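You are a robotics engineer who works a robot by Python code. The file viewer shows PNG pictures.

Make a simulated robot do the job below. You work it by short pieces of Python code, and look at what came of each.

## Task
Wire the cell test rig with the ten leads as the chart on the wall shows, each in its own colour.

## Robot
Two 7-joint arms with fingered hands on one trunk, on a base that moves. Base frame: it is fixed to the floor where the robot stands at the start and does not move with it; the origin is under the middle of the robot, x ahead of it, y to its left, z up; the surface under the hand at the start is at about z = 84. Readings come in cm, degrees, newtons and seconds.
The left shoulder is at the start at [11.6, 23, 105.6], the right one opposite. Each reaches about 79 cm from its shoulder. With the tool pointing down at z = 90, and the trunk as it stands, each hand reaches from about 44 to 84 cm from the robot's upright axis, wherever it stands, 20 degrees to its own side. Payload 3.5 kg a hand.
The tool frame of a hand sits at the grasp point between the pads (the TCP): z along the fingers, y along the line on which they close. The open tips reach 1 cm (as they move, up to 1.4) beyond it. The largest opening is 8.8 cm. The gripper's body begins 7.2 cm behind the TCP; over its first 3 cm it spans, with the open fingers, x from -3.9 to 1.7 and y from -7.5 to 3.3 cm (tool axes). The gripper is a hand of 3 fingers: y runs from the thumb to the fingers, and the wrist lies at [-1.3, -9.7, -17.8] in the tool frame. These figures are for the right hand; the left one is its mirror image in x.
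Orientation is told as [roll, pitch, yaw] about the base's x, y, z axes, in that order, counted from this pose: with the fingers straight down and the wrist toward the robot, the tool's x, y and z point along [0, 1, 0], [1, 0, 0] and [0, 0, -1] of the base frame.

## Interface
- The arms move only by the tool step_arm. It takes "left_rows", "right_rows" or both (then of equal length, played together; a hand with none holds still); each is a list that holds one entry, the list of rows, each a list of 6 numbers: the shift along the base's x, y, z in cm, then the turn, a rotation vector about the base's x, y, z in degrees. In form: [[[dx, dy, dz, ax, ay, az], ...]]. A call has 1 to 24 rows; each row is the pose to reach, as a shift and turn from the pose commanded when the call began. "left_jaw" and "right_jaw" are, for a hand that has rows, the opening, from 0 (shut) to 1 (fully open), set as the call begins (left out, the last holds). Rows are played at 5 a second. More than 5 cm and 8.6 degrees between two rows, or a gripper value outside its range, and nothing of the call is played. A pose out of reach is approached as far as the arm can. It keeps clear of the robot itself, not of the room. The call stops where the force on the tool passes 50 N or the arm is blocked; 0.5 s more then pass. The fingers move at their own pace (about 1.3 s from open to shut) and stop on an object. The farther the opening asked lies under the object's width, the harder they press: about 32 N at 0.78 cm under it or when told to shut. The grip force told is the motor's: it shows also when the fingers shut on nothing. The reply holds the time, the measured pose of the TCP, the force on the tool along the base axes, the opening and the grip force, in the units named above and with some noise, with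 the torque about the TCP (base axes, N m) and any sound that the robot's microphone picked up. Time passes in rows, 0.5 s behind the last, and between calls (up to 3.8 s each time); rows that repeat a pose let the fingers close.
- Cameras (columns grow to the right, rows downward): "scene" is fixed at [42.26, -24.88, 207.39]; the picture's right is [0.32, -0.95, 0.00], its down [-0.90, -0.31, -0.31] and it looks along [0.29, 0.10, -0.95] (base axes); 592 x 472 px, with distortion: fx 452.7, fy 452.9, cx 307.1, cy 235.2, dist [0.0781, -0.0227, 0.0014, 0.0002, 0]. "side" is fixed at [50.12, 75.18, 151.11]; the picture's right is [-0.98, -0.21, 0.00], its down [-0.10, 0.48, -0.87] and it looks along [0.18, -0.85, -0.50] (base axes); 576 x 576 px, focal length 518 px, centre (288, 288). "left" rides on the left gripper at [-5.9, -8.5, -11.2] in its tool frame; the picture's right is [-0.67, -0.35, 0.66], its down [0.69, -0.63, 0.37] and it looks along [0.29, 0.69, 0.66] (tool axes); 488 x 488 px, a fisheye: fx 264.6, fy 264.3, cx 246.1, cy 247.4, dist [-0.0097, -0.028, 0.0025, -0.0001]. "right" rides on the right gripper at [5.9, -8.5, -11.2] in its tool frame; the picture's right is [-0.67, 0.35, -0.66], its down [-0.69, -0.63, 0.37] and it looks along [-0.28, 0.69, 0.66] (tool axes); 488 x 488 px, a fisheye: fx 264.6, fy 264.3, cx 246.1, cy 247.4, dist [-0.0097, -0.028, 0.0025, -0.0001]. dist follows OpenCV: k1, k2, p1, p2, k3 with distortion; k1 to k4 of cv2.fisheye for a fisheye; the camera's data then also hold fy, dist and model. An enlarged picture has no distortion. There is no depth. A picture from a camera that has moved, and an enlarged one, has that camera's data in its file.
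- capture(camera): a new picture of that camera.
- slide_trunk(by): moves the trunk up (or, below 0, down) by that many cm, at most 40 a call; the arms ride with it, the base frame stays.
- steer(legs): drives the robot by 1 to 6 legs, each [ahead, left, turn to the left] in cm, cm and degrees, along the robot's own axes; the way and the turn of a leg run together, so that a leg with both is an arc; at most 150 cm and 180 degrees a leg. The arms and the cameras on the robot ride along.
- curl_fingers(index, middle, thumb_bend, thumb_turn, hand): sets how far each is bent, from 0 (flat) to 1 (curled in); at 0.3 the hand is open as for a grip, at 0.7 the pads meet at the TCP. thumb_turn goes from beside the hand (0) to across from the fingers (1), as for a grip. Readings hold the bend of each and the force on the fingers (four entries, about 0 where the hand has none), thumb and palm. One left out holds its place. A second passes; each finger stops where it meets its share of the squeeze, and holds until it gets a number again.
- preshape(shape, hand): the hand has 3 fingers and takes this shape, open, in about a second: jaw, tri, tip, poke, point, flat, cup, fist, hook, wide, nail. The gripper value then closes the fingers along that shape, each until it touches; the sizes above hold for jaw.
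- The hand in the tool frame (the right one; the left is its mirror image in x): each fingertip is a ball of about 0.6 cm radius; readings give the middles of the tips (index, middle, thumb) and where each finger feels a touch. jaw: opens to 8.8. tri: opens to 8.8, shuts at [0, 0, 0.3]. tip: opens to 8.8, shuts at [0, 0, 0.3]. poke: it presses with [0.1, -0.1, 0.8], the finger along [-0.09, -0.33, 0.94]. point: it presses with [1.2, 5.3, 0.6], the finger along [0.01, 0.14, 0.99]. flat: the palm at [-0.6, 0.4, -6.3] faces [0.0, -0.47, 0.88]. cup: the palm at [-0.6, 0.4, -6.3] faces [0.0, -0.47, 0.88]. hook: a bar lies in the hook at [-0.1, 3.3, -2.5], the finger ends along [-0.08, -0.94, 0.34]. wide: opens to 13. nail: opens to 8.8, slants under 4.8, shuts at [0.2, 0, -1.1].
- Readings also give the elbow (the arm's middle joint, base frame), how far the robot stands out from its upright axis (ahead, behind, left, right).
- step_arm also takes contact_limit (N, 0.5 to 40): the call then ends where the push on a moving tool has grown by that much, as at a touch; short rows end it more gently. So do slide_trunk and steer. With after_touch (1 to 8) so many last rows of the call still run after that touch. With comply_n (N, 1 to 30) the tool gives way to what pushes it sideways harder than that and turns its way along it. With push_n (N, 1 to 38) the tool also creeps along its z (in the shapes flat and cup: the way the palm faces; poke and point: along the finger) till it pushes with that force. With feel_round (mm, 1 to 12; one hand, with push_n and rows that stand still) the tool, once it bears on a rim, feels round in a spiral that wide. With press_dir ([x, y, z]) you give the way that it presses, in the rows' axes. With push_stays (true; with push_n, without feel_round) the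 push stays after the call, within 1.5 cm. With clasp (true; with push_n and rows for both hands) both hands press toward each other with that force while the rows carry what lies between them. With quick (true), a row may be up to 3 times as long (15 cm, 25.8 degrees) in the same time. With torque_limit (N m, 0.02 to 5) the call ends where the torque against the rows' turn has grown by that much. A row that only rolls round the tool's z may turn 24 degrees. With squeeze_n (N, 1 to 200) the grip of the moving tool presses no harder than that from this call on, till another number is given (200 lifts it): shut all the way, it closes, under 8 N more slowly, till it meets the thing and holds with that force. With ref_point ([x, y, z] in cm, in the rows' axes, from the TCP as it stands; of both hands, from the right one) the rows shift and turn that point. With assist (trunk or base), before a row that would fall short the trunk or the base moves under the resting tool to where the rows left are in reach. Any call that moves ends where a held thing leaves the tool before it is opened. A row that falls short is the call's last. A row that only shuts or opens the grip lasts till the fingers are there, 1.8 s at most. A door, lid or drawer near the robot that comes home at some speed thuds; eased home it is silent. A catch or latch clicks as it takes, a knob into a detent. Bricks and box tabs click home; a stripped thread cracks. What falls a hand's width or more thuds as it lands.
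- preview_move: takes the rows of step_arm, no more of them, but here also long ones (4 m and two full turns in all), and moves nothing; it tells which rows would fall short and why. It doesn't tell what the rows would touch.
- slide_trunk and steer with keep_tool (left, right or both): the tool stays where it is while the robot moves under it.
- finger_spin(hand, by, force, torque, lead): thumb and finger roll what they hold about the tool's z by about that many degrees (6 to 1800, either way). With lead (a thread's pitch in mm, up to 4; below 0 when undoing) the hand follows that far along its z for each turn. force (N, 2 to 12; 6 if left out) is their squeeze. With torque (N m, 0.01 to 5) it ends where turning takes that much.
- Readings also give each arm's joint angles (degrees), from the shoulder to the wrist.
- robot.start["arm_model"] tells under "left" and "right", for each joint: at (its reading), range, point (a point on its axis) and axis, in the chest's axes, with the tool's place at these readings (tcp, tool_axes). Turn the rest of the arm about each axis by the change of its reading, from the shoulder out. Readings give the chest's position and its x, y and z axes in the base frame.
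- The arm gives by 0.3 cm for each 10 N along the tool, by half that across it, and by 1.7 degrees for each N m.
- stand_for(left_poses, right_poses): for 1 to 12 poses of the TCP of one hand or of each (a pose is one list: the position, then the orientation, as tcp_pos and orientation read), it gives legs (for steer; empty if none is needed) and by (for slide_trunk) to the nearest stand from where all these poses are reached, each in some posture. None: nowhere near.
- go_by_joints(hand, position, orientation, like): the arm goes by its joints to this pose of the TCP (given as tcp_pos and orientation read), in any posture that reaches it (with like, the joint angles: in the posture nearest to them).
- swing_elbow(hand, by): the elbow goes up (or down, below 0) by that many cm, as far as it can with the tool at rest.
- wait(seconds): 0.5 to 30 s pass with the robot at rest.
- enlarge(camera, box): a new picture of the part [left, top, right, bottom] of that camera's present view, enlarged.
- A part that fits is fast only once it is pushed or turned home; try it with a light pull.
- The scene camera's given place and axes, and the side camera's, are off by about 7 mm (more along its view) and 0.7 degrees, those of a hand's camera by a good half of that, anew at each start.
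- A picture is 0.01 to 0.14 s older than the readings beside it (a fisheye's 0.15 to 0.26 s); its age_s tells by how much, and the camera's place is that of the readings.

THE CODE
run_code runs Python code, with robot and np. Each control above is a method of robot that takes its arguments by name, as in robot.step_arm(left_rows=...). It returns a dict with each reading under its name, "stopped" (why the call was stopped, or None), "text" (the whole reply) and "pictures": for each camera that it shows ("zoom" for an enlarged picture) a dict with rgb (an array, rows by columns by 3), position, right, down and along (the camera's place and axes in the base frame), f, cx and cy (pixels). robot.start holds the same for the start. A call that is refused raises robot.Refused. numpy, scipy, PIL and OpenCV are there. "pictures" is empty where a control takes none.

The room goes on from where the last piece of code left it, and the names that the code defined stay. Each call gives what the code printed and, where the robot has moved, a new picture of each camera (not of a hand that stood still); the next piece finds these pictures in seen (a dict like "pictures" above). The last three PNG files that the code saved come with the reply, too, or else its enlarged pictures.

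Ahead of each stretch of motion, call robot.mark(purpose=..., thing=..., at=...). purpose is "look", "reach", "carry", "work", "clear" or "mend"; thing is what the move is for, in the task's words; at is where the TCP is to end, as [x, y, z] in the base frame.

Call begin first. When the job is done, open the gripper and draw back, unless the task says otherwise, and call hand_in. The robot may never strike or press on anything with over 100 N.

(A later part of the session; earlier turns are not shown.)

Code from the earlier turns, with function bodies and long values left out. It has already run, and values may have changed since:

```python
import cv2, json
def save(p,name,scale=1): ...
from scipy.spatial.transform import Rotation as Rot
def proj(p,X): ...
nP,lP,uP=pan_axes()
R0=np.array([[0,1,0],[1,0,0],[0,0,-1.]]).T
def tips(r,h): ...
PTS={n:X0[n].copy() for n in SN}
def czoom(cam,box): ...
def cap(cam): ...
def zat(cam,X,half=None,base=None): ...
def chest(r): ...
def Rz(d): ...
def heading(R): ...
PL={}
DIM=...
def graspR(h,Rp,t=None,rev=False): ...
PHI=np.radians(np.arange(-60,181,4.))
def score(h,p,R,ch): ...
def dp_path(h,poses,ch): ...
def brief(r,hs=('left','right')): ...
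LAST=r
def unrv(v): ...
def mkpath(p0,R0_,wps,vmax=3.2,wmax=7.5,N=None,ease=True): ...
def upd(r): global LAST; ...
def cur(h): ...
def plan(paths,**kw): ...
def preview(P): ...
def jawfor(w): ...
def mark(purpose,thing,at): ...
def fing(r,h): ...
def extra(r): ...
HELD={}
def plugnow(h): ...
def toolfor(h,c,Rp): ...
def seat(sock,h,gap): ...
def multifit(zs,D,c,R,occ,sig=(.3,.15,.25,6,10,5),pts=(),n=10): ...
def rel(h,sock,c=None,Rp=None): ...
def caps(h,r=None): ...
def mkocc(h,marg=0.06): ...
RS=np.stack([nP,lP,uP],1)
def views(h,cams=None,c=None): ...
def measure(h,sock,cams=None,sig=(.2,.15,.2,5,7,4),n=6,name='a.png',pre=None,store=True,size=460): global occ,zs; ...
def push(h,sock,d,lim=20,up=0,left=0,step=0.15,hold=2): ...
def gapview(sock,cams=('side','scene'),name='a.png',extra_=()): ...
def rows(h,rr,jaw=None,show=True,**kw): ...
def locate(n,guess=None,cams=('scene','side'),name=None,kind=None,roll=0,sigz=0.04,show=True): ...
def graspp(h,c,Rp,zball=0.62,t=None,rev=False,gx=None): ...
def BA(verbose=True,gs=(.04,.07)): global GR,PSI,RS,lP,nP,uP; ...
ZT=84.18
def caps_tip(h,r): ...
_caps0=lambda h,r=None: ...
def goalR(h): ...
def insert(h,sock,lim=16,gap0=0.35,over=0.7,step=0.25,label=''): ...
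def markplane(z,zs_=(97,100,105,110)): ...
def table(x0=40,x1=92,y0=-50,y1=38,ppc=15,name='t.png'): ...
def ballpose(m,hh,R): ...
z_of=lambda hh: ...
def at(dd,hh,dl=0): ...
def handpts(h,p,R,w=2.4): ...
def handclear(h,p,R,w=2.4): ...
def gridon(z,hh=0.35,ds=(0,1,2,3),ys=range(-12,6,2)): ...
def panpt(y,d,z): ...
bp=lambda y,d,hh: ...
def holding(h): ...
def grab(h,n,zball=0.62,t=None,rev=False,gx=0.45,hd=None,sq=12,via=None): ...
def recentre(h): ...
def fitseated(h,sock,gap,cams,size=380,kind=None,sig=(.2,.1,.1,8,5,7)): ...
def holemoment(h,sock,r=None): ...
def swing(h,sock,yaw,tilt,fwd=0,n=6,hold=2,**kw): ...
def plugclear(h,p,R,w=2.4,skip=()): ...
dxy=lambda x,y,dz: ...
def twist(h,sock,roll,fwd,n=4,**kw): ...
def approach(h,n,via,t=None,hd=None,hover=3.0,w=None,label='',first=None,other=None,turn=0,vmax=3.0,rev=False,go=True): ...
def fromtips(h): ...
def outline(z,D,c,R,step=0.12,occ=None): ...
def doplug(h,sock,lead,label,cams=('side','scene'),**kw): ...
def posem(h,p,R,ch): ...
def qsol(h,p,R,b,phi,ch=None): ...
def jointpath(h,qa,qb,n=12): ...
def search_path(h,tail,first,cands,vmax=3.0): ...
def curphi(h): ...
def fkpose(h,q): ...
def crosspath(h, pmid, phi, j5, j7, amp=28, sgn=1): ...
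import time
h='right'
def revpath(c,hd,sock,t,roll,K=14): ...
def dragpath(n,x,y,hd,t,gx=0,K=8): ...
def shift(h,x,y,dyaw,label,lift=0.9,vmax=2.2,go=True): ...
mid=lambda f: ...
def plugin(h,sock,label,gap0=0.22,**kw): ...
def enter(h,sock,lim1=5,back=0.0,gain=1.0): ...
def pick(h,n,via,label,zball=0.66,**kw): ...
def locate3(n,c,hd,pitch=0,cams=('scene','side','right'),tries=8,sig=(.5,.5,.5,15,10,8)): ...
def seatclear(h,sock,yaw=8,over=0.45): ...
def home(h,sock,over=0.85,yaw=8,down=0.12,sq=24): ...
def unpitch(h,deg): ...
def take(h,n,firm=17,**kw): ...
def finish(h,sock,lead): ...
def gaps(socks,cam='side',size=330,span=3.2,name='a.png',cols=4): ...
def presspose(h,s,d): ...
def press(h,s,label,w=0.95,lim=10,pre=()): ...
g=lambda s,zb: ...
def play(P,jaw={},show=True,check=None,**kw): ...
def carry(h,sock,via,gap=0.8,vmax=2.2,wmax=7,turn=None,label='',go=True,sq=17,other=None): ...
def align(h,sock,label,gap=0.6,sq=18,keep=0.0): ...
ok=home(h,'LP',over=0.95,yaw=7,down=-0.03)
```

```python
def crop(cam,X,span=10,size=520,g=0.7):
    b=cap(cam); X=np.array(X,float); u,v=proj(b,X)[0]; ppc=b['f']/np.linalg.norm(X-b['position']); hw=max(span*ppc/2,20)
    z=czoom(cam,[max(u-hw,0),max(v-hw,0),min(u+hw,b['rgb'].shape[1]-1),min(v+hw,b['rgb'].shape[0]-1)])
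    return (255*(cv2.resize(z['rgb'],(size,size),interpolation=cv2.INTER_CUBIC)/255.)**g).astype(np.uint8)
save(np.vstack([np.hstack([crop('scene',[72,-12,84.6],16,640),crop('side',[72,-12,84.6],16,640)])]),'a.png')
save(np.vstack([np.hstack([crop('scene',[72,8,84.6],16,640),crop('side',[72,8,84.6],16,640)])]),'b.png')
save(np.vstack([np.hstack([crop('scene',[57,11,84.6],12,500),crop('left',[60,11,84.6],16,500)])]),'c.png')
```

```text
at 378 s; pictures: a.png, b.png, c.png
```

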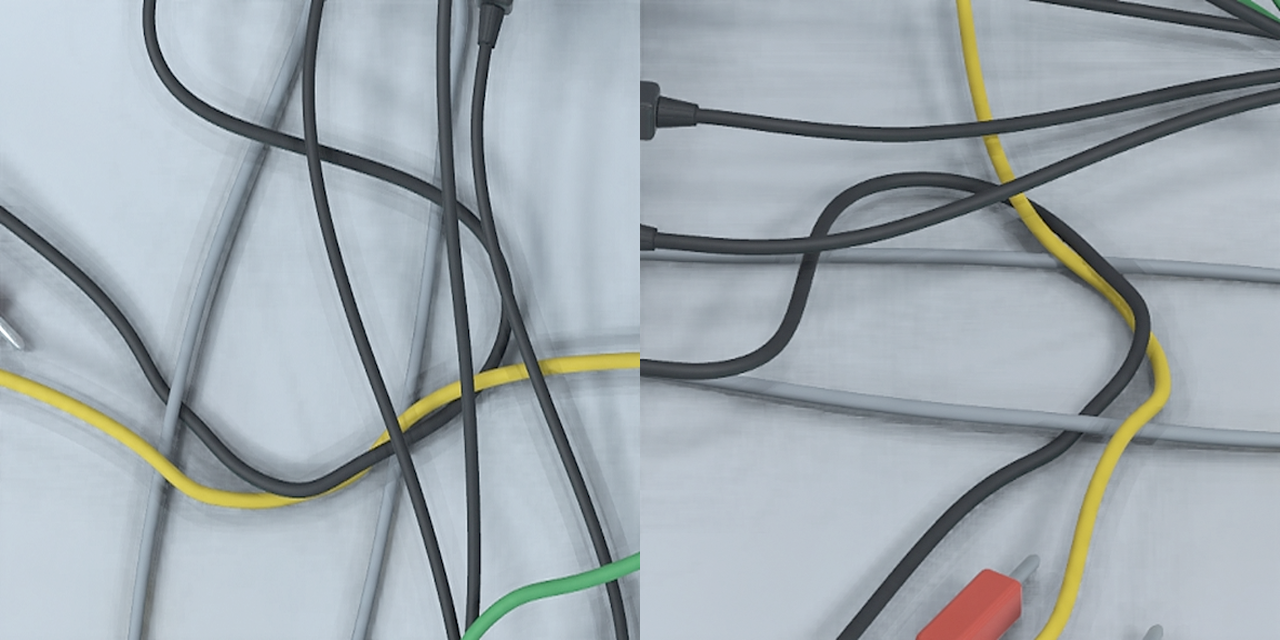

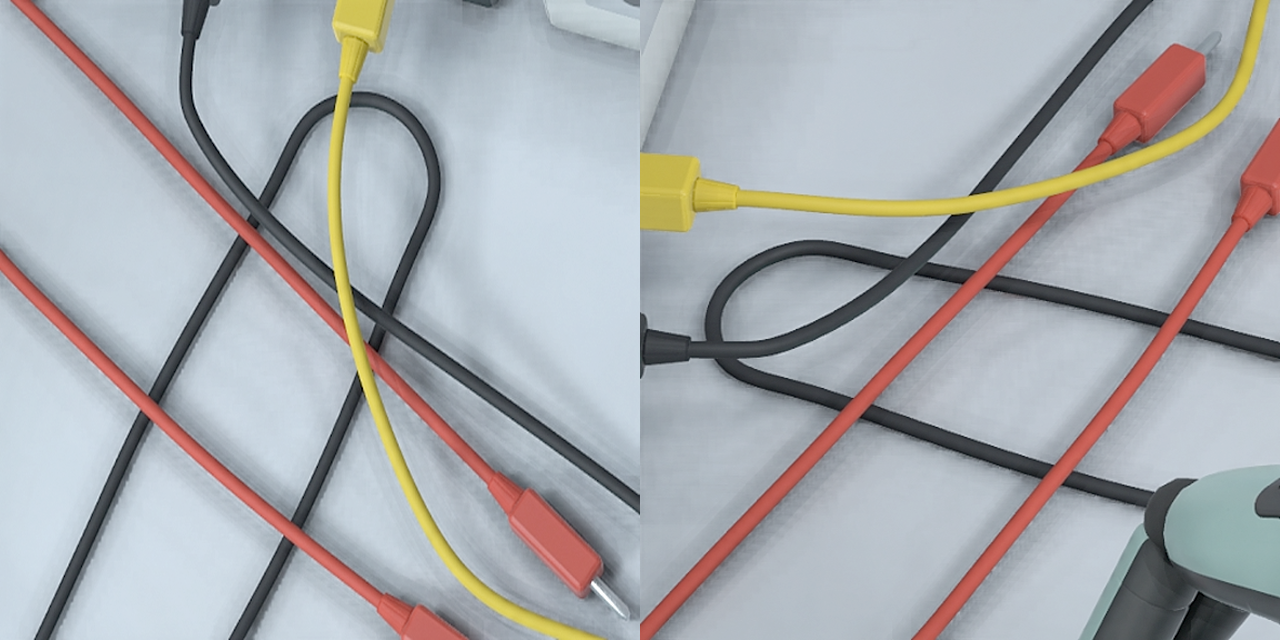

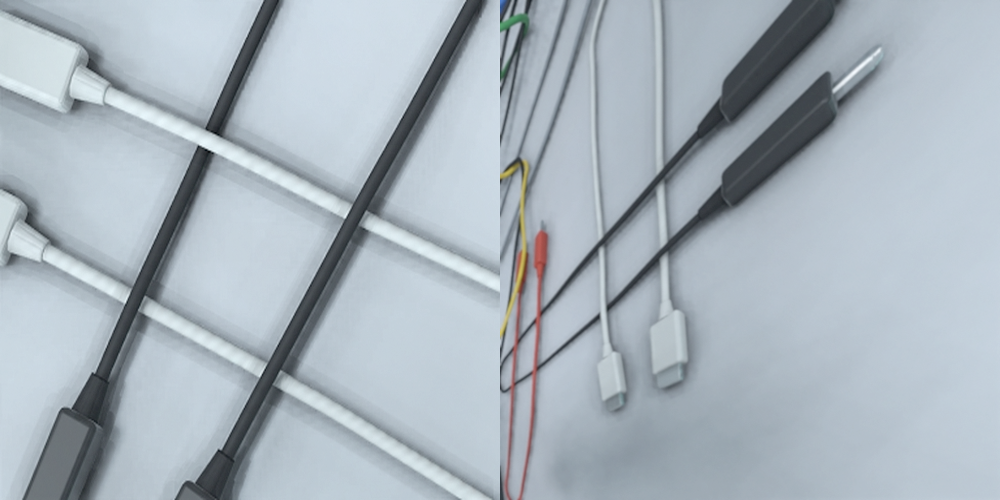

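```python
from scipy.optimize import minimize
NS=28; DS=2.05
LEN=np.r_[2.8,np.full(NS,DS),2.8,1.0]      # plug centre -> relief end, cord, relief end -> plug centre, plug front
def rod(x0,th): return x0+np.vstack([[0,0],np.cumsum(LEN[:,None]*np.c_[np.cos(th),np.sin(th)],0)])
def restU(c,hd,side):
    k=np.zeros(len(LEN)-1); m=NS//2; k[m-1:m+2]=side*np.pi/3; return np.array(c,float),np.radians(hd+180)+np.r_[0,np.cumsum(k)],k
def step(st,Lam,Wp,hold=None,pin=None,lift=0):
    x0,th,k=st; X0=rod(x0,th); w=np.r_[Wp*0.6,np.full(NS+1,DS),Wp*0.5,Wp*0.5]; w[1]+=Wp*0.4; w[-3]+=Wp*0.15
    if hold is not None: w[:2+lift]*=0.02
    kk=np.r_[np.full(NS+1,Lam/DS),Lam*20]
    def f(v):
        X=rod(v[:2],v[2:]); d=X-X0; n=np.sqrt((d**2).sum(1)+0.0025); b=np.diff(v[2:])-k; E=(w*n).sum()+0.5*(kk*b*b).sum(); G=w[:,None]*d/n[:,None]; g=np.zeros(len(v))
        g[3:]+=kk*b; g[2:-1]-=kk*b
        if hold is not None: e=X[0]-hold[:2]; E+=150*e@e; G[0]+=300*e; a=v[2]-np.radians(hold[2]+180); E+=Lam*10*a*a; g[2]+=Lam*20*a
        if pin is not None: i=NS//2+1; e=X[i]-pin; E+=100*e@e; G[i]+=200*e
        S=np.cumsum(G[::-1],0)[::-1]; g[:2]+=S[0]; g[2:]+=LEN*(-np.sin(v[2:])*S[1:,0]+np.cos(v[2:])*S[1:,1]); return E,g
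    v=minimize(f,np.r_[x0,th],jac=True,method='L-BFGS-B',options=dict(maxiter=400,maxcor=30)).x; return v[:2],v[2:],k
def run(st,way,Lam,Wp,pin=False,lift=4,ds=1.5):
    cur_=rod(*st[:2])[NS//2+1] if pin else np.r_[st[0],np.degrees(st[1][0])-180]
    for w in way:
        w=np.array(w,float); n=int(max(np.linalg.norm((w-cur_)[:2])/ds,0 if pin else abs(w[2]-cur_[2])/8,1))
        for i in range(n):
            q=cur_+(w-cur_)*(i+1)/n; st=step(st,Lam,Wp,pin=q) if pin else step(st,Lam,Wp,hold=q,lift=lift)
        cur_=w
    return st
def ends(st): X=rod(*st[:2]); return X[-2].round(1),int((np.degrees(st[1][-1])+180)%360-180),X[NS//2+1].round(1)
t0=time.time()
print('seen: drag -> (83.7,-36.7) 93 kink (69,-56); blue -> (54.7,-35.6) 99 kink (67,-59); kC -> (58.4,-25.3) 105 kink (75,-45)')
for Lam in (1500,4000,10000):
    for Wp in (25,50):
        a=ends(run(restU((79.4,-42.56),130.6,1),[(62.3,-30,130.6)],Lam,Wp,lift=2))
        b=ends(run(restU((59.2,-37),86,-1),[(62,-37,75),(76,-38.6,14),(84.3,-38.3,5.7)],Lam,Wp))
        print(Lam,Wp,a,b,round(time.time()-t0))
```

```text
seen: drag -> (83.7,-36.7) 93 kink (69,-56); blue -> (54.7,-35.6) 99 kink (67,-59); kC -> (58.4,-25.3) 105 kink (75,-45)
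1500 25 (array([ 81.7, -39.3]), 163, array([ 77.2, -56.9])) (array([ 55.6, -36.1]), 74, array([ 66.8, -61.2])) 0
1500 50 (array([ 82.1, -39.8]), 161, array([ 76.8, -57.1])) (array([ 55.6, -36.4]), 76, array([ 67.1, -61.3])) 1
4000 25 (array([ 79.3, -27.9]), 106, array([ 76.5, -57.4])) (array([ 54.7, -33. ]), 98, array([ 66.6, -60.9])) 1
4000 50 (array([ 82.6, -35.5]), 105, array([ 69.5, -59.3])) (array([ 55.5, -35.9]), 88, array([ 69., -62.])) 1
10000 25 (array([ 77.2, -25.7]), 97, array([ 78.7, -56.3])) (array([ 55.2, -28.8]), 105, array([ 63.1, -58.6])) 2
10000 50 (array([ 78.6, -28. ]), 91, array([ 74.7, -58.2])) (array([ 55., -32.]), 109, array([ 66.2, -60.7])) 2
at 378 s; pictures: none, as the robot has not moved
```

```python
LAM,WP=4200,42
bg=table(x0=36,x1=86,y0=-20,y1=60,ppc=8)
def px(X): X=np.atleast_2d(X); return np.c_[(60-X[:,1])*8,(86-X[:,0])*8].round().astype(np.int32)
def show(sts,txt=''):
    im=bg.copy(); cols=[(255,128,0),(255,0,255),(0,255,255),(0,255,0),(255,255,255)]
    for st,c_ in zip(sts,cols):
        X=rod(*st[:2]); cv2.polylines(im,[px(X)],False,c_,1); cv2.polylines(im,[px(X[-3:])],False,c_,5); cv2.circle(im,tuple(map(int,px(X[0])[0])),4,c_,-1)
    cv2.putText(im,txt,(5,390),cv2.FONT_HERSHEY_SIMPLEX,0.55,(255,255,0),2); return im
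def rev_(st):
    x0,th,k=st; X=rod(x0,th); t=th[:-1][::-1]+np.pi; t=np.r_[t,t[-1]]; t=t-2*np.pi*np.round((t[0]-np.pi)/(2*np.pi)); return X[-2],t,np.r_[-k[:-1][::-1],0]
r0=restU((69.19,-0.79),-106,1); print(ends(r0))
ims=[]; AUD=(77.5,29.65,5.7)
s=run(r0,[(70,8,-95),(72,20,-40),(73,28,0),AUD],LAM,WP); ims.append(show([r0,s],'direct red1')); print('direct',ends(s))
s=run(r0,[(66,5,-50),(68,18,10),(72,28,15),AUD],LAM,WP); ims.append(show([r0,s],'direct red1, early turn')); print('early',ends(s))
for nm,way in (('left',[(75,39.5)]),('arc',[(75,33),(68,36),(56,37)])):
    a=run(r0,way,LAM,WP,pin=True); a=step(a,LAM,WP); hd0=np.degrees(a[1][0])-180
    for nm2,w in (('',[(72,22,(hd0+5.7)/2),(73,28,0),AUD]),(' early',[(71,17,5),(73,27,20),AUD])):
        s=run(a,w,LAM,WP); ims.append(show([a,s],'rake '+nm+nm2)); print(nm,nm2,a[0].round(1),int(hd0),ends(a),ends(s))
save(np.vstack([np.hstack(ims[i:i+2]) for i in (0,2,4)]),'a.png')
```

```text
(array([65.8,  0.2]), -106, array([75.9, 29. ]))
direct (array([66.7, 19.7]), -65, array([53.6, 47. ]))
early (array([66.4,  2.6]), -43, array([46.6, 26.3]))
left  [71.5  8.4] -100 (array([68.,  9.]), -101, array([74.9, 38.7])) (array([68.9, 20.9]), -74, array([58.4, 49.5]))
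left  early [71.5  8.4] -100 (array([68.,  9.]), -101, array([74.9, 38.7])) (array([67.5, 12.2]), -45, array([47.3, 35.1]))
arc  [70.6  9.6] -68 (array([66.6,  7.5]), -72, array([56.4, 36.4])) (array([65.6, 10.3]), -50, array([47.2, 34.8]))
arc  early [70.6  9.6] -68 (array([66.6,  7.5]), -72, array([56.4, 36.4])) (array([65.8, 10. ]), -50, array([47.1, 34.3]))
at 378 s; pictures: t.png, a.png
```

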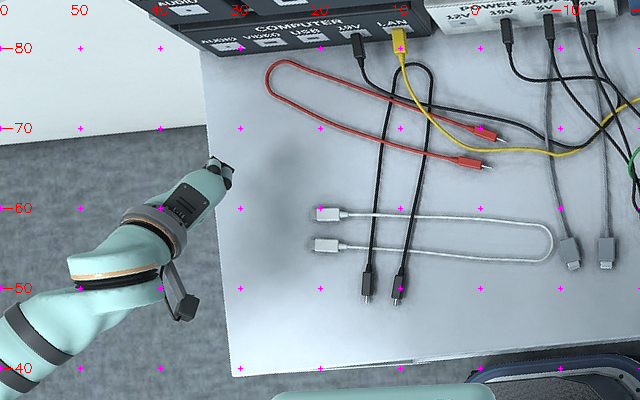

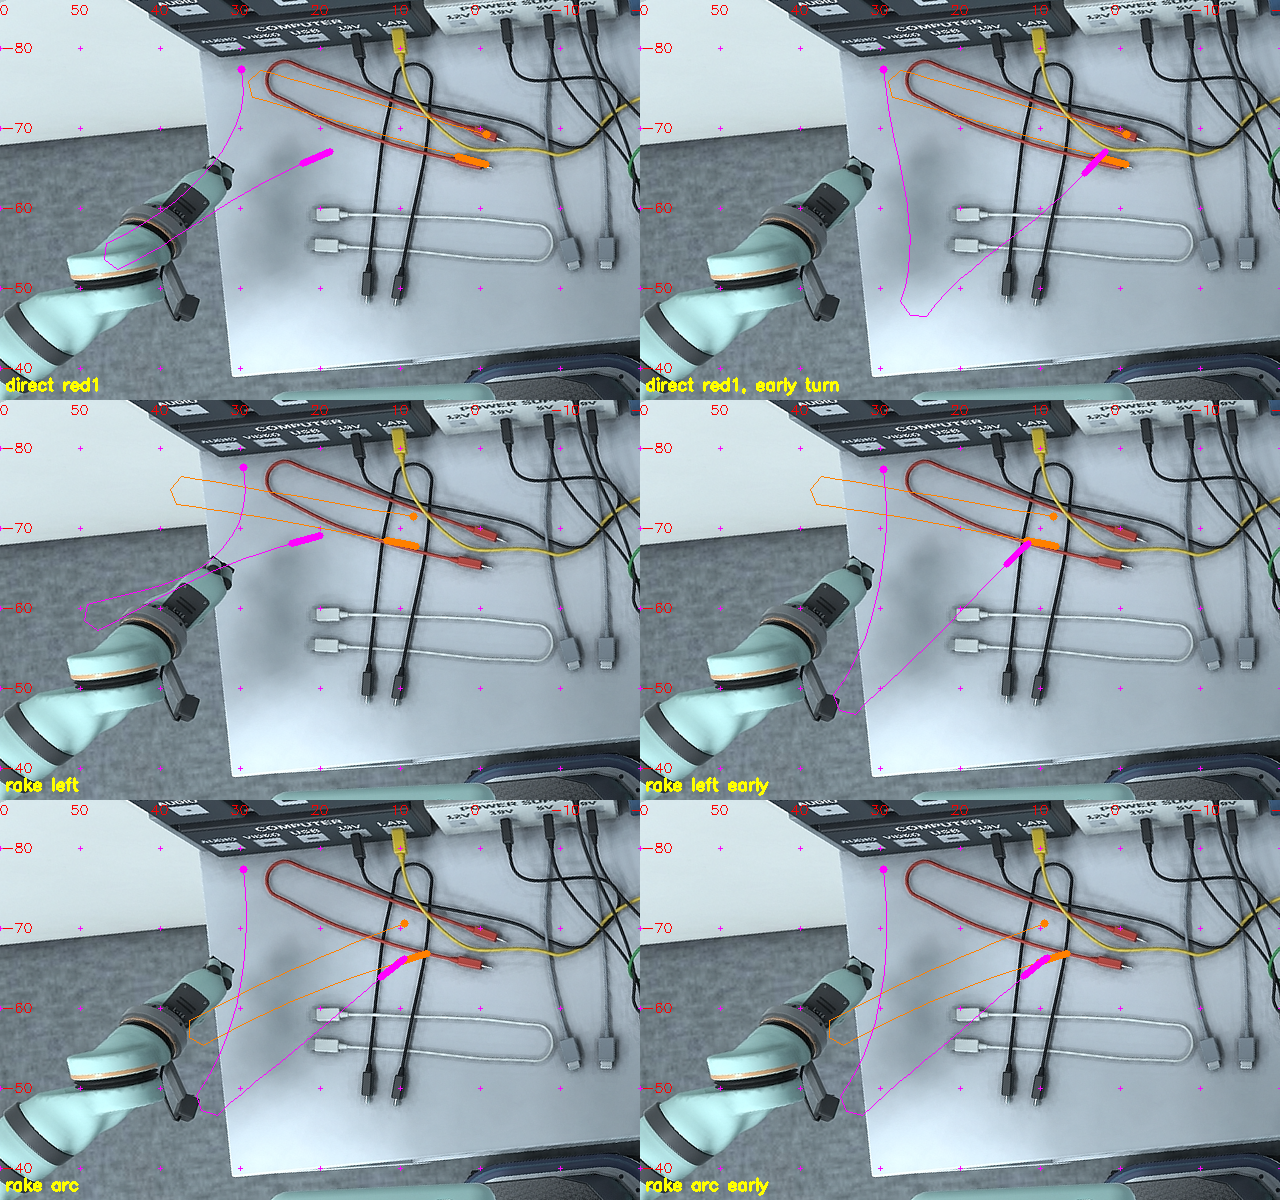

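```python
LEN[1:-2]=1.9
ch=chest(LAST); L_='left'; q0=np.array(LAST['left_joint angles'],float); print(q0,cur(L_)[0])
def bsol(hh,p,R,phi=None,b='B'):
    s=score(hh,np.array(p,float),R,chest(LAST))[b]; i=s[0].argmax() if phi is None else np.argmin(np.abs(np.degrees(PHI)-phi)); return s[1][i],s[0][i],np.degrees(PHI[i])
for p,hd,t in [((75.3,24.5,85.1),5.7,30),((75.3,24.5,85.1),-20,25),((74.5,31.5,85.1),-20,25),((56,35,84.5),-50,25),((70,10,85.1),-68,30),((66,10,85.1),-50,30),((77,29.7,88.4),5.7,30),((77,28.3,100.9),5.7,30)]:
    R=graspR(L_,Rz(hd),t); o=bsol(L_,p,R); print(p,hd,o[0].round(),int(o[1]),int(o[2]),handclear(L_,np.array(p),R).min())
for pt in [(70,27,95),(66,27,96)]:
  for phi in (80,95,110):
    q1=bsol(L_,pt,graspR(L_,Rz(-10),28),phi)[0]; ps=[fkpose(L_,q0+(q1-q0)*s) for s in np.linspace(0,1,11)]
    print(pt,phi,q1.round(),'clear',min(handclear(L_,p,R).min() for p,R in ps),'zmin',min(p[2] for p,R in ps).round(1)); 
print(np.array([p for p,R in ps]).round(1))
```

```text
[ 60.  104.2 -47.1 138.9  73.5 -52.4  27.1] [61.85 30.24 92.73]
(75.3, 24.5, 85.1) 5.7 [  47.   57.  -25.   96. -115.   71.   90.] 47 64 3.3
(75.3, 24.5, 85.1) -20 [ 65.  59. -44.  76. -92.  86.  51.] 68 76 1.2
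(74.5, 31.5, 85.1) -20 [ 62.  63. -40.  69. -92.  94.  38.] 67 76 2.7
(56, 35, 84.5) -50 [ 27.  79. -16.  98. -96. 115.   8.] 45 84 17.9
(70, 10, 85.1) -68 [ 89.  48. -78.  72. -73.  97.  11.] 67 96 -1.7
(66, 10, 85.1) -50 [  56.   43.  -31.   96. -112.  105.   42.] 47 56 5.8
(77, 29.7, 88.4) 5.7 [  53.   63.  -26.   88. -105.   73.   81.] 56 68 1.1
(77, 28.3, 100.9) 5.7 [  67.   66.  -25.   88. -107.   87.   85.] 56 64 1.2
(70, 27, 95) 80 [ 59.  77. -33.  99. -85.  78.  72.] clear 6.8 zmin 92.4
(70, 27, 95) 95 [ 79.  85. -63.  99. -67.  65.  68.] clear 5.8 zmin 92.4
(70, 27, 95) 110 [104.  87. -94.  99. -52.  57.  62.] clear 5.2 zmin 92.4
(66, 27, 96) 80 [ 48.  82. -22. 109. -85.  77.  76.] clear 8.5 zmin 92.4
(66, 27, 96) 95 [ 70.  92. -53. 109. -67.  64.  72.] clear 7.8 zmin 92.4
(66, 27, 96) 110 [109.  94. -98. 109. -52.  56.  65.] clear 7.1 zmin 92.4
[[ 61.9  30.2  92.4]
 [ 65.5  29.2  95. ]
 [ 68.3  27.9  97.6]
 [ 70.1  26.4  99.9]
 [ 70.9  24.8 101.5]
 [ 71.   23.4 102.3]
 [ 70.5  22.3 102.1]
 [ 69.6  22.  101. ]
 [ 68.5  22.6  99.2]
 [ 67.4  24.3  97.1]
 [ 66.3  27.3  95.1]]
at 378 s; pictures: none, as the robot has not moved
```

```python
r0=restU((69.19,-0.79),-106,1); print(ends(r0)); ims=[]
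for way in ([(75,32.5),(68,35),(56,36)],[(75,32.5),(68,35),(58,36.5),(52,36)],[(75,32.5),(68,35.5),(58,38),(51,38.5)],[(75,32.5),(68,34),(58,34),(51,33.5)]):
    a=run(r0,way,LAM,WP,pin=True); a=step(a,LAM,WP); hd0=np.degrees(a[1][0])-180
    s=run(a,[(72,22,(hd0+5.7)/2),(73,28,0),AUD],LAM,WP); ims.append(show([a,s],str(way[-1])))
    c_=np.r_[a[0],84.73]; pg,Rg=graspp(L_,c_,Rz(hd0)); print(way[-1],a[0].round(1),int(hd0),'clear',handclear(L_,pg,Rg).min(),ends(a),ends(s))
save(np.vstack([np.hstack(ims[i:i+2]) for i in (0,2)]),'a.png')
im=table(x0=62,x1=84,y0=14,y1=40,ppc=30,name='b.png')
```

```text
(array([66. ,  0.1]), -106, array([75.5, 27. ]))
(56, 36) [70.7 10.9] -66 clear -1.9 (array([67. ,  8.9]), -69, array([56.4, 35.4])) (array([66.1, 11.3]), -49, array([49.2, 34.4]))
(52, 36) [69.9 13.1] -58 clear 0.1 (array([66.5, 10.6]), -62, array([52.5, 35.5])) (array([65.9, 11.8]), -49, array([49.4, 35.1]))
(51, 38.5) [69.1 15.7] -57 clear 0.9 (array([65.8, 13.2]), -60, array([51.5, 38. ])) (array([65.6, 13.8]), -52, array([50.3, 37.8]))
(51, 33.5) [69.8 11.3] -56 clear 0.9 (array([66.3,  8.5]), -60, array([51.5, 33. ])) (array([65.8,  9.5]), -49, array([48.9, 32.7]))
at 378 s; pictures: a.png, b.png
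```

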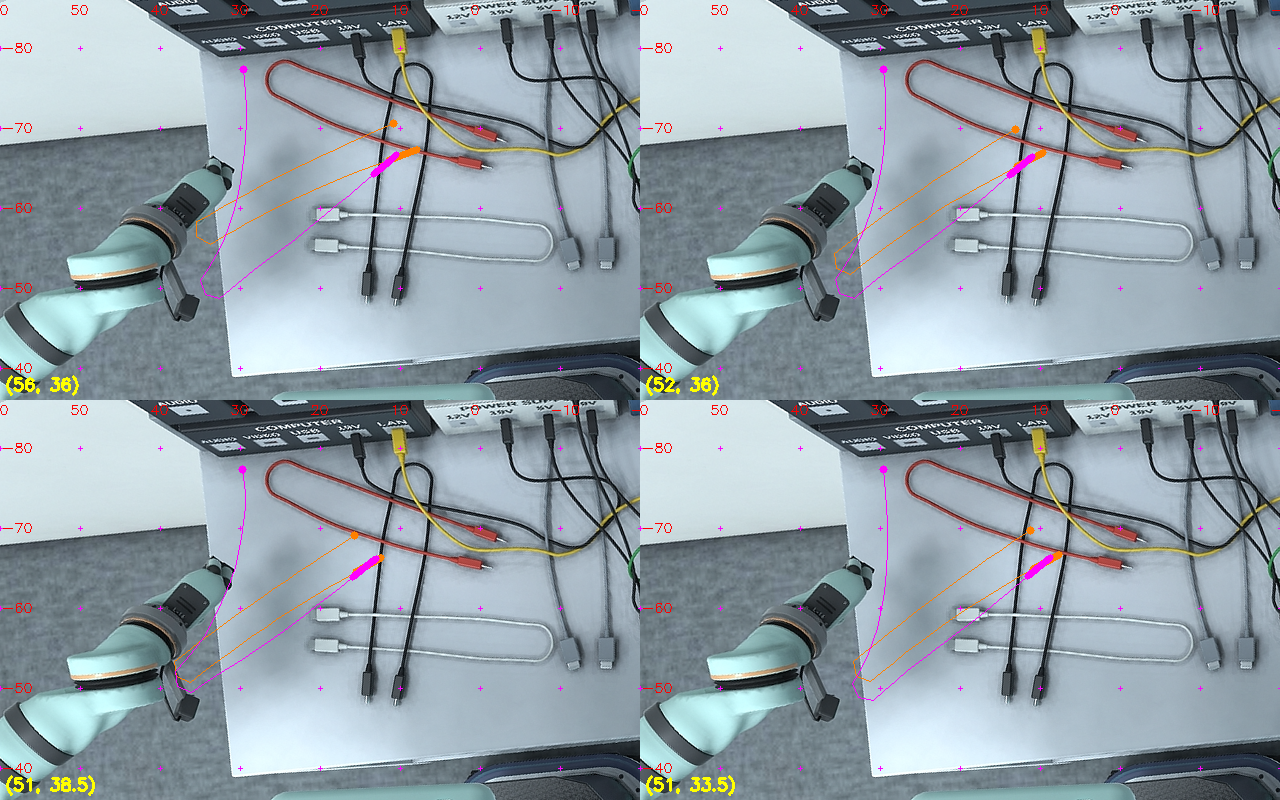

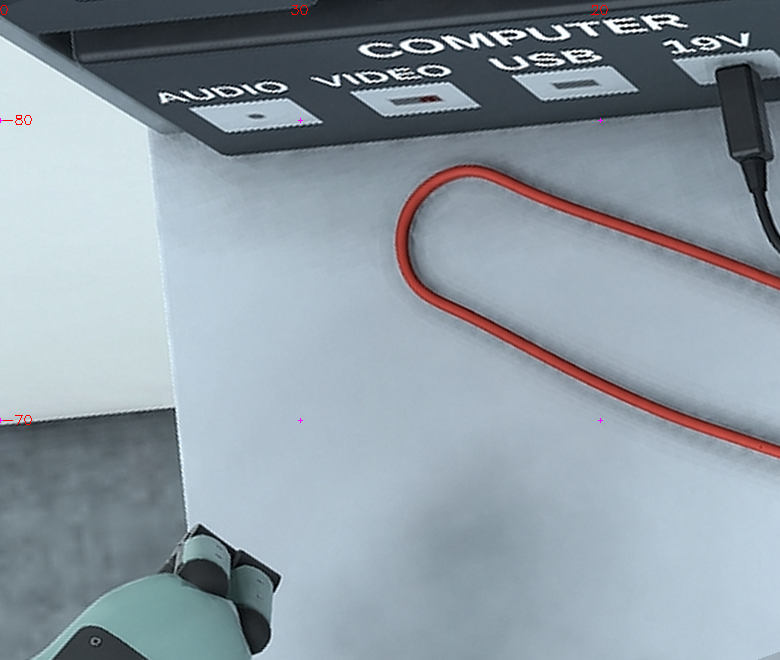

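```python
ori=lambda R: Rot.from_matrix(R@R0.T).as_euler('xyz',degrees=True)
print(ori(cur('left')[1]),LAST['left_orientation'])
h='left'; lab='red lead (COMPUTER AUDIO to SPEAKER AUDIO)'
Rk=graspR(h,Rz(-8),28); pt=np.array([71,26.5,94.]); q1=bsol(h,pt,Rk,82)[0]; print(q1.round())
def thumbpose(x,y,zb,hd):
    R=graspR(h,Rz(hd),28); return np.array([x,y,ZT+zb])-R@np.array([0,-0.8,0.22]),R
pk,Rk2=thumbpose(75.5,24.9,0.72,-8); print(pk,handclear(h,pk,Rk2,0.5).min())
mark('reach','bend of the red lead',pk)
r=upd(robot.go_by_joints(hand='left',position=[float(v) for v in pt],orientation=[float(v) for v in ori(Rk)],like=[float(v) for v in q1])); brief(r); extra(r)
```

```text
[ 30.2  -0.1 -44.8] [30.2, -0.1, -44.8]
[ 60.  76. -35.  98. -87.  75.  75.]
[75.29 24.12 85.09] 3.1
t 381.4 stopped: None
  left [71.16 26.52 93.97] [ 28.   -0.2 -98. ] F [-0.2  0.3 -0.2] w 2.42 g 0.0 q [ 63.  76. -35.  98. -87.  77.  77.]
  right [ 83.6  -34.82 100.74] [-23.6  -1.7 102.2] F [-0.3  0.6  0.2] w 2.95 g 0.0 q [ 92.  78. -65.  58. -75.  98.  48.]
at 381 s; pictures: scene, left, side
```

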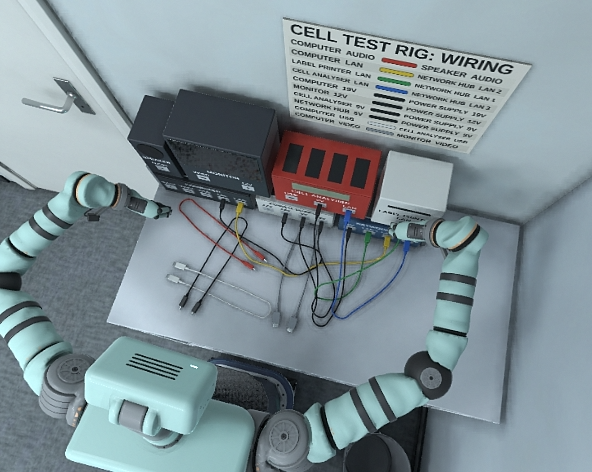

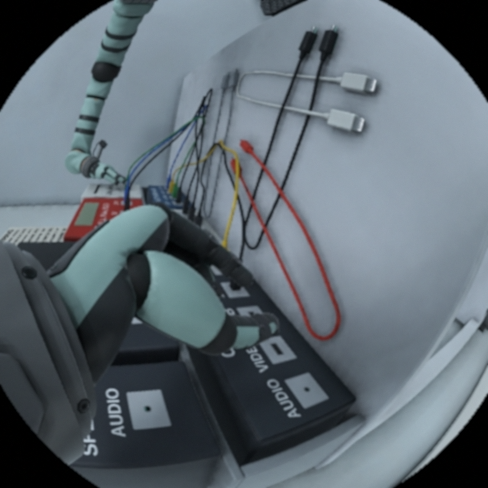

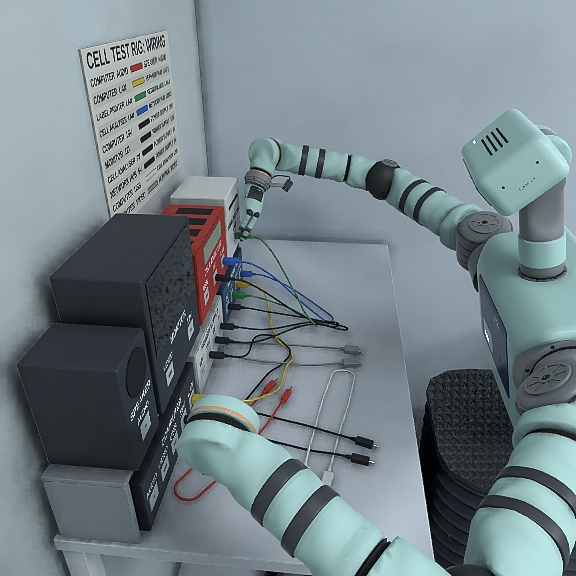

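```python
pk,Rk2=thumbpose(75.9,24.8,0.75,-8); pr0,Rr0=cur('right')
P=plan({'left':[(pk+[-0.6,0,3],Rk2),(pk+[0,0,0.9],Rk2)],'right':[(pr0-Rr0[:,2]*3-nP*1.0,Rr0),(np.array([68,-32,105.]),graspR('right',Rz(25),30))]},vmax=2.4)
txt=preview(P); print(txt.split('\n')[0],len(P['left']))
if txt.startswith('every row'):
    r=play(P,jaw={'left':jawfor(0.4)}); fing(r,h); print(tips(r,h))
    e=np.array([75.9,24.8,ZT+0.72])-tips(r,h)[2]; print(e)
    r=rows(h,[e*0.5,e,e],contact_limit=3); fing(r,h); print(tips(r,h))
    save(np.hstack([crop('scene',[75,25,84.6],10,450),crop('side',[75,25,84.6],10,450),crop('left',[75,25,84.6],10,450)]),'a.png')
```

```text
every row is in reach 10
t 383.7 stopped: None
  left [75.58 23.95 85.96] [ 28.1   0.  -98. ] F [ 0.9 -0.8  0.8] w 0.4 g 0.0 q [ 63.  64. -42.  88. -92.  71.  73.]
  right [ 67.84 -31.88 105.09] [-30.   -0.1 114.9] F [-0.2 -0.5  0. ] w 2.95 g 0.0 q [ 82. 107. -57. 102. -56.  85.  51.]
  tips [[-0.05, 0.81, 0.32], [0.77, -0.31, -3.9], [0.06, -0.76, 0.19]] ff [0.0, 0.0, 0.1, 0.1, 0.0, 0.1] M [-0.03, 0.02, 0.01] | base z [85.65 89.76 85.82]
[[75.57 23.13 85.65]
 [74.48 24.42 89.76]
 [75.83 24.68 85.82]]
[ 0.07  0.12 -0.92]
t 384.6 stopped: None
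  left [75.63 24.01 85.12] [ 28.1   0.  -98. ] F [0.4 0.7 0.2] w 0.39 g 0.1 q [ 62.  63. -42.  87. -92.  70.  73.]
  F in panel axes [0.47 0.66 0.2 ]
  tips [[-0.11, 0.82, 0.34], [0.77, -0.31, -3.9], [0.06, -0.76, 0.19]] ff [0.0, 0.0, 0.0, 0.0, 0.0, 0.1] M [0.02, -0.02, 0.0] | base z [84.77 88.92 84.98]
[[75.58 23.19 84.77]
 [74.53 24.48 88.92]
 [75.88 24.74 84.98]]
at 385 s; pictures: scene, right, left, side, a.png
```

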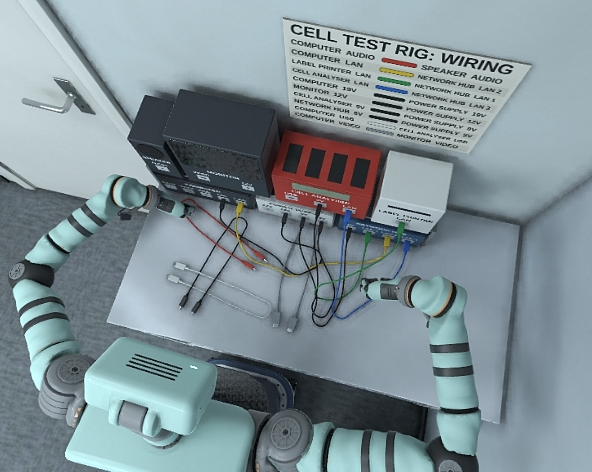

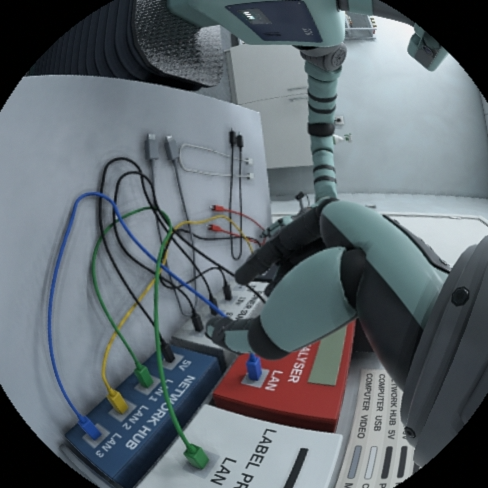

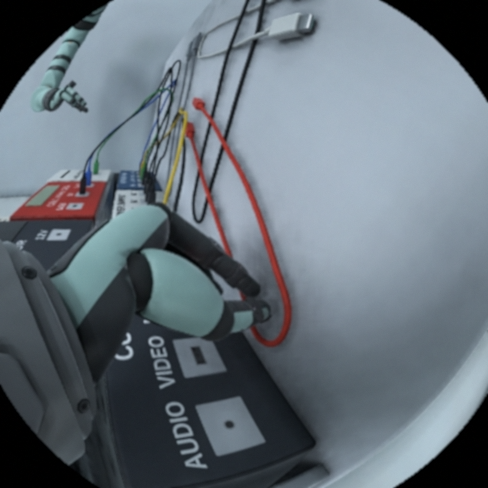

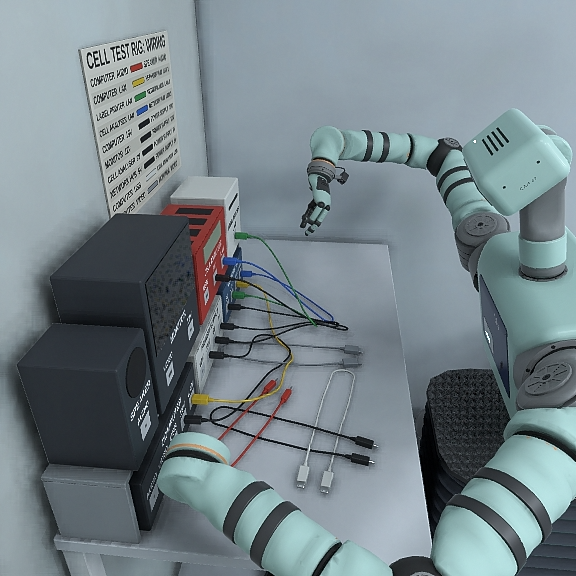

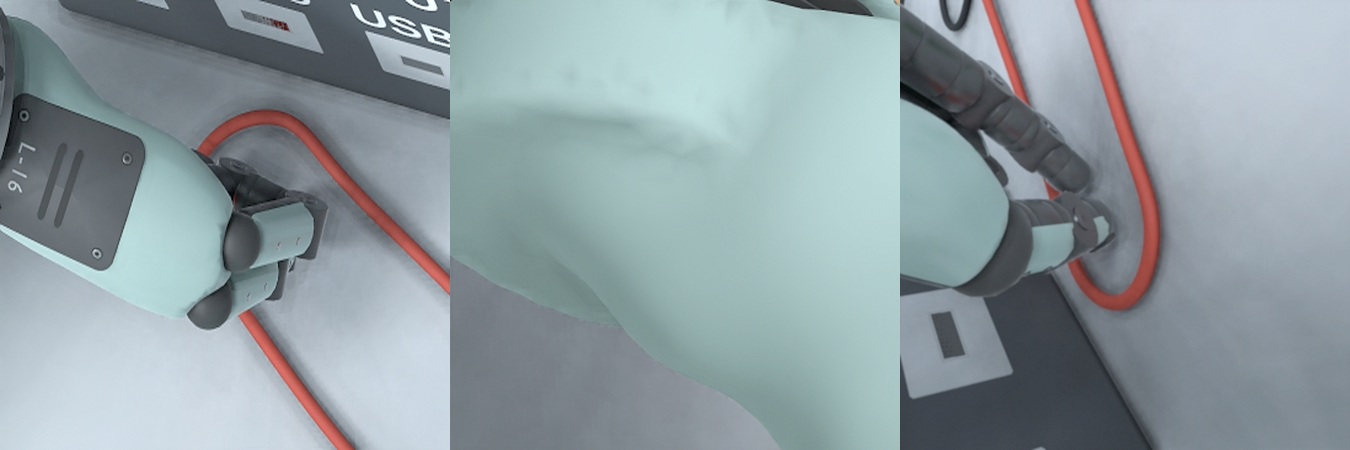

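```python
def thumbpose(x,y,zb,hd,roll=-6):
    R=graspR(h,Rz(hd)@unrv(np.array([roll,0,0.])),28); return np.array([x,y,ZT+zb])-R@np.array([0.06,-0.76,0.19]),R
way=[thumbpose(*a) for a in [(75.7,27.5,0.66,-10),(74.6,31.8,0.64,-16),(69,35,0.6,-26),(63,36.9,0.2,-36),(57,37.7,-0.15,-44),(51.6,37.9,-0.3,-50)]]
P=plan({h:way},vmax=1.7); P[h]+=[P[h][-1]]; txt=preview(P); print(txt,len(P[h]))
edge=lambda x: 34.1+(x-70)*0.1
print([(round((p+R@[-0.11,0.82,0.34])[1]-edge((p+R@[-0.11,0.82,0.34])[0]),1),round((p+R@[-0.11,0.82,0.34])[2]-ZT,2)) for p,R in P[h]])
if txt.startswith('every row'):
    mark('work','draw the red lead out from under the yellow one',way[-1][0]); r=play(P); extra(r); fing(r,h)
    im=table(x0=42,x1=86,y0=-12,y1=45,ppc=20)
```

```text
every row is in reach
left fingertips at the last pose, as now bent (base frame): [[50.3, 37.0, 83.8], [50.7, 38.9, 87.9], [51.6, 38.1, 83.9]] 22
[(np.float64(-10.8), np.float64(0.6)), (np.float64(-9.6), np.float64(0.61)), (np.float64(-7.9), np.float64(0.61)), (np.float64(-6.2), np.float64(0.6)), (np.float64(-4.6), np.float64(0.6)), (np.float64(-3.2), np.float64(0.59)), (np.float64(-2.2), np.float64(0.58)), (np.float64(-1.3), np.float64(0.57)), (np.float64(-0.5), np.float64(0.56)), (np.float64(0.3), np.float64(0.52)), (np.float64(1.0), np.float64(0.42)), (np.float64(1.7), np.float64(0.29)), (np.float64(2.3), np.float64(0.17)), (np.float64(2.8), np.float64(0.07)), (np.float64(3.2), np.float64(-0.04)), (np.float64(3.6), np.float64(-0.13)), (np.float64(4.0), np.float64(-0.2)), (np.float64(4.3), np.float64(-0.26)), (np.float64(4.5), np.float64(-0.31)), (np.float64(4.7), np.float64(-0.34)), (np.float64(4.8), np.float64(-0.35)), (np.float64(4.8), np.float64(-0.35))]
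t 389.4 stopped: None
  left [50.96 37.59 84.1 ] [  28.1   -5.8 -139.8] F [-0.4 -0.1 -0.2] w 0.3 g 0.0 q [ 34.  99. -40. 100. -67. 102.  -4.]
  tips [[-0.11, 0.82, 0.34], [0.77, -0.31, -3.9], [-0.05, -0.94, 0.27]] ff [0.0, 0.0, 0.1, 0.0, 0.0, 0.1] M [-0.01, -0.02, 0.01] | base z [83.83 87.85 83.74]
at 389 s; pictures: scene, left, side, t.png
```

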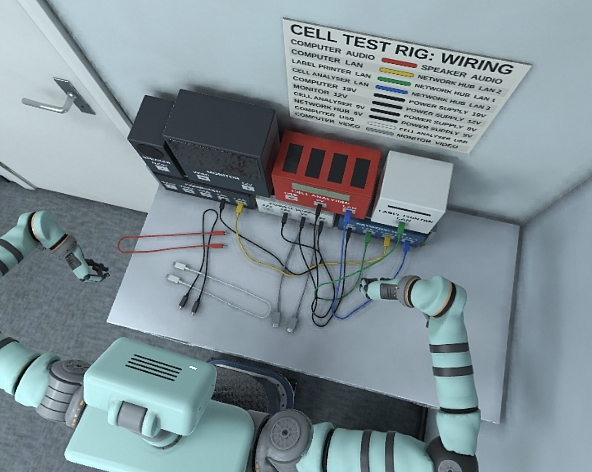

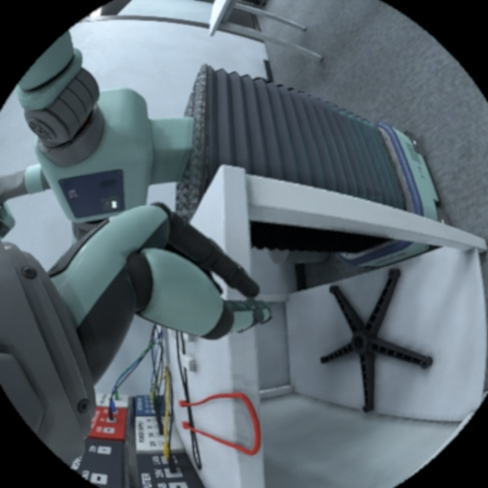

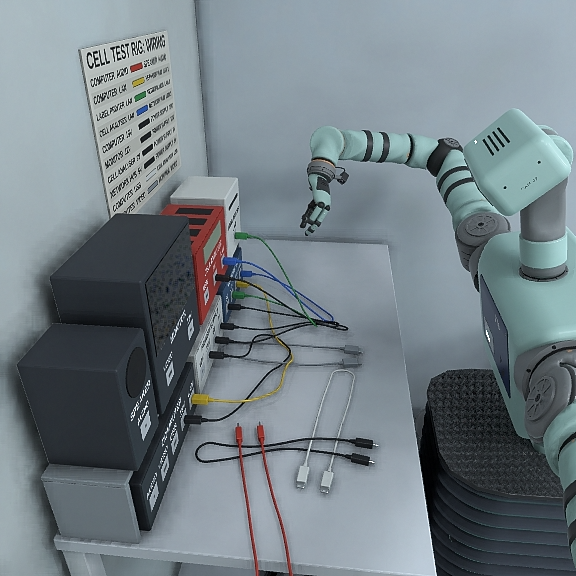

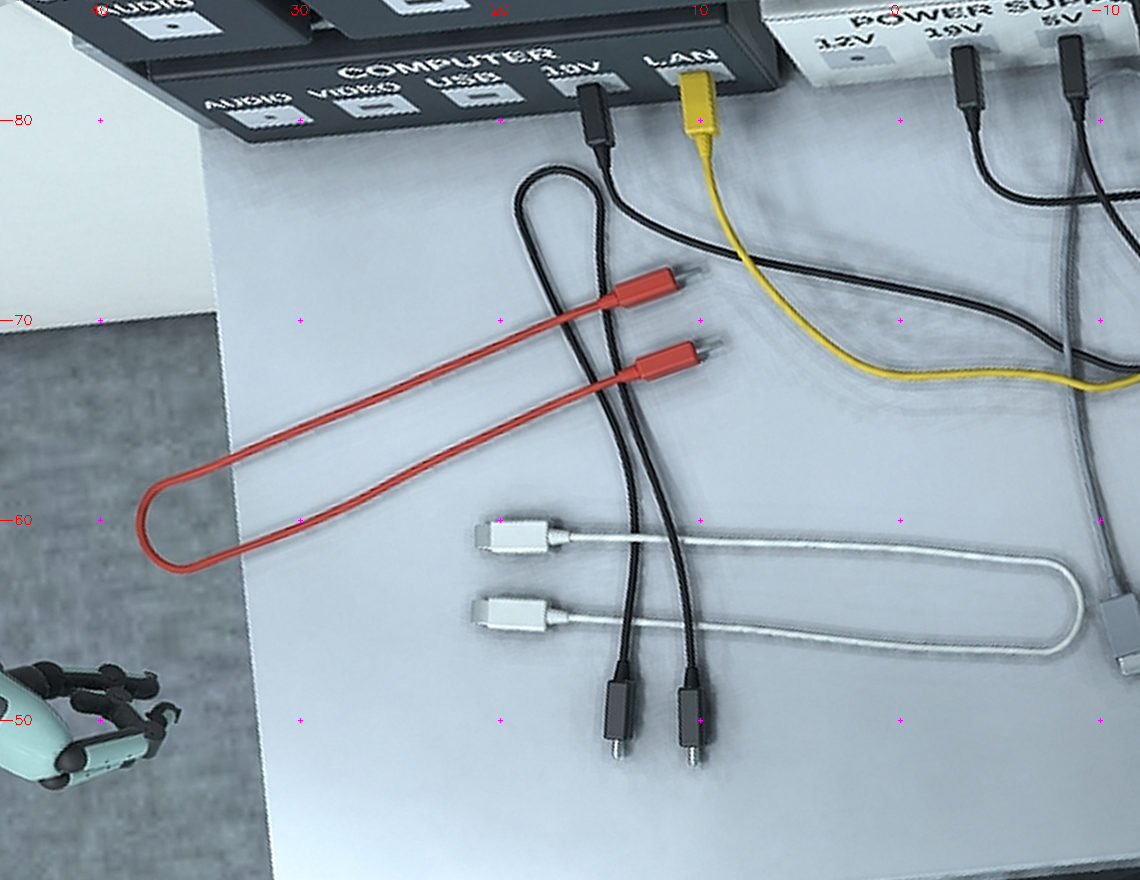

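```python
a=locate('red1',guess=(71.6,12.6,-70),sigz=0.08); b=locate('red2',guess=(68,11.6,-70),sigz=0.08); save(np.hstack([a,b]),'b.png')
ch=chest(LAST)
for n in ('red1','red2'):
    c,Rp=PL[n]
    for rev,t in ((False,30),(False,40),(True,30),(True,38)):
        pg,Rg=graspp(h,c,Rp,t=t,rev=rev); print(n,rev,t,posem(h,pg,Rg,ch).get('B'),handclear(h,pg,Rg).min(),plugclear(h,pg,Rg).min())
for s in ('C_AUD','SPK'):
    for t in (34,38,42):
        R=graspR(h,RS,t,True); p=PTS[s]-nP*1.6-R[:,2]*0.28; W=unrv(uP*7); S=PTS[s]
        print(s,t,posem(h,p,R,ch).get('B'),posem(h,S+W@(p-S),W@R,ch).get('B'),handclear(h,S+W@(p-S),W@R,0.8)[9:])
c,Rp=PL['red1']; hd0=heading(Rp)
for s in ('C_AUD','SPK'):
    pg,_=graspp(h,c,Rp,t=38,rev=True); p1=PTS[s]-nP*2.2
    ps=[(pg+(p1-pg)*f+(np.array([0,0,4.])-nP*3)*np.sin(np.pi*f),graspR(h,Rz(hd0+(5.7-hd0)*f),38,True)) for f in np.linspace(0,1,10)]
    print(s,dp_path(h,ps,ch).get('B'))
```

```text
red1 [71.53 12.59 84.71] [ -0.19   0.85 -70.46] 0.81 d panel [9.17]
red2 [67.9  11.53 84.7 ] [ -0.17   0.94 -70.77] 0.78 d panel [12.89]
red1 False 30 (60, 104) -3.8 2.2
red1 False 40 (63, 100) -3.1 2.7
red1 True 30 (1, 108) 5.5 1.9
red1 True 38 None 5.6 2.2
red2 False 30 (65, 96) -0.1 5.2
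red2 False 40 (64, 88) 0.5 5.5
red2 True 30 None 9.2 5.3
red2 True 38 None 9.3 5.4
C_AUD 34 (21, 132) (24, 132) [4.5 5.  6.  0.3]
C_AUD 38 (20, 68) (20, 136) [4.9 5.6 7.  1.3]
C_AUD 42 (22, 68) (19, 136) [5.4 6.2 7.9 2.2]
SPK 34 (27, 128) (26, 128) [4.5 5.1 6.  0.3]
SPK 38 (24, 132) (26, 132) [5.  5.7 7.  1.3]
SPK 42 (23, 132) (24, 132) [5.4 6.2 7.9 2.2]
C_AUD None
SPK None
at 389 s; pictures: b.png
```

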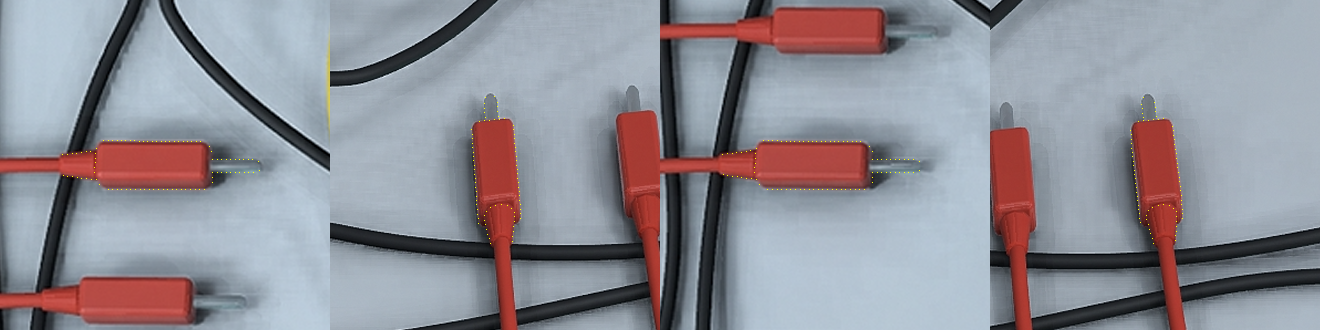

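```python
def redpts(z):
    im=z['rgb'].astype(float); m=(im[...,0]>im[...,1]*1.7)&(im[...,0]>im[...,2]*1.7)&(im[...,0]>70); v,u=np.nonzero(m); return np.c_[u,v]
zl=zat('left',np.array([59.5,37,83.5]),half=50); zs_=zat('scene',np.array([59.5,37,83.5]))
from scipy.spatial import cKDTree
tl,ts=cKDTree(redpts(zl)),cKDTree(redpts(zs_))
G=np.stack(np.meshgrid(np.arange(56,65,.1),np.arange(32,40,.1),np.arange(81,85,.1),indexing='ij'),-1).reshape(-1,3)
ok=(tl.query(proj(zl,G))[0]<0.8)&(ts.query(proj(zs_,G))[0]<0.8); Q=G[ok]
for y in np.arange(33,39,1.0):
    q=Q[(Q[:,1]>=y)&(Q[:,1]<y+1)]
    for side in (q[q[:,0]<60],q[q[:,0]>=60]):
        if len(side): print(y,side.mean(0).round(1),side[:,2].std().round(2),end=' | ')
    print()
```

```text
33.0 [58.7 33.4 83.7] 0.58 | 33.0 [63.5 33.4 83.5] 1.22 | 
34.0 [58.2 34.4 83.9] 0.46 | 34.0 [63.  34.4 83.7] 1.01 | 
35.0 [57.8 35.4 84.3] 0.36 | 35.0 [62.5 35.4 83.9] 0.8 | 
36.0 [57.6 36.4 84.4] 0.26 | 36.0 [62.1 36.5 84.1] 0.54 | 
37.0 [58.3 37.5 84.1] 0.12 | 37.0 [61.5 37.4 84.2] 0.37 | 
38.0 [59.4 38.1 84.1] 0.11 | 38.0 [60.5 38.1 84.1] 0.11 |
at 389 s; pictures: 1370_zoom.png, 1372_zoom.png
```

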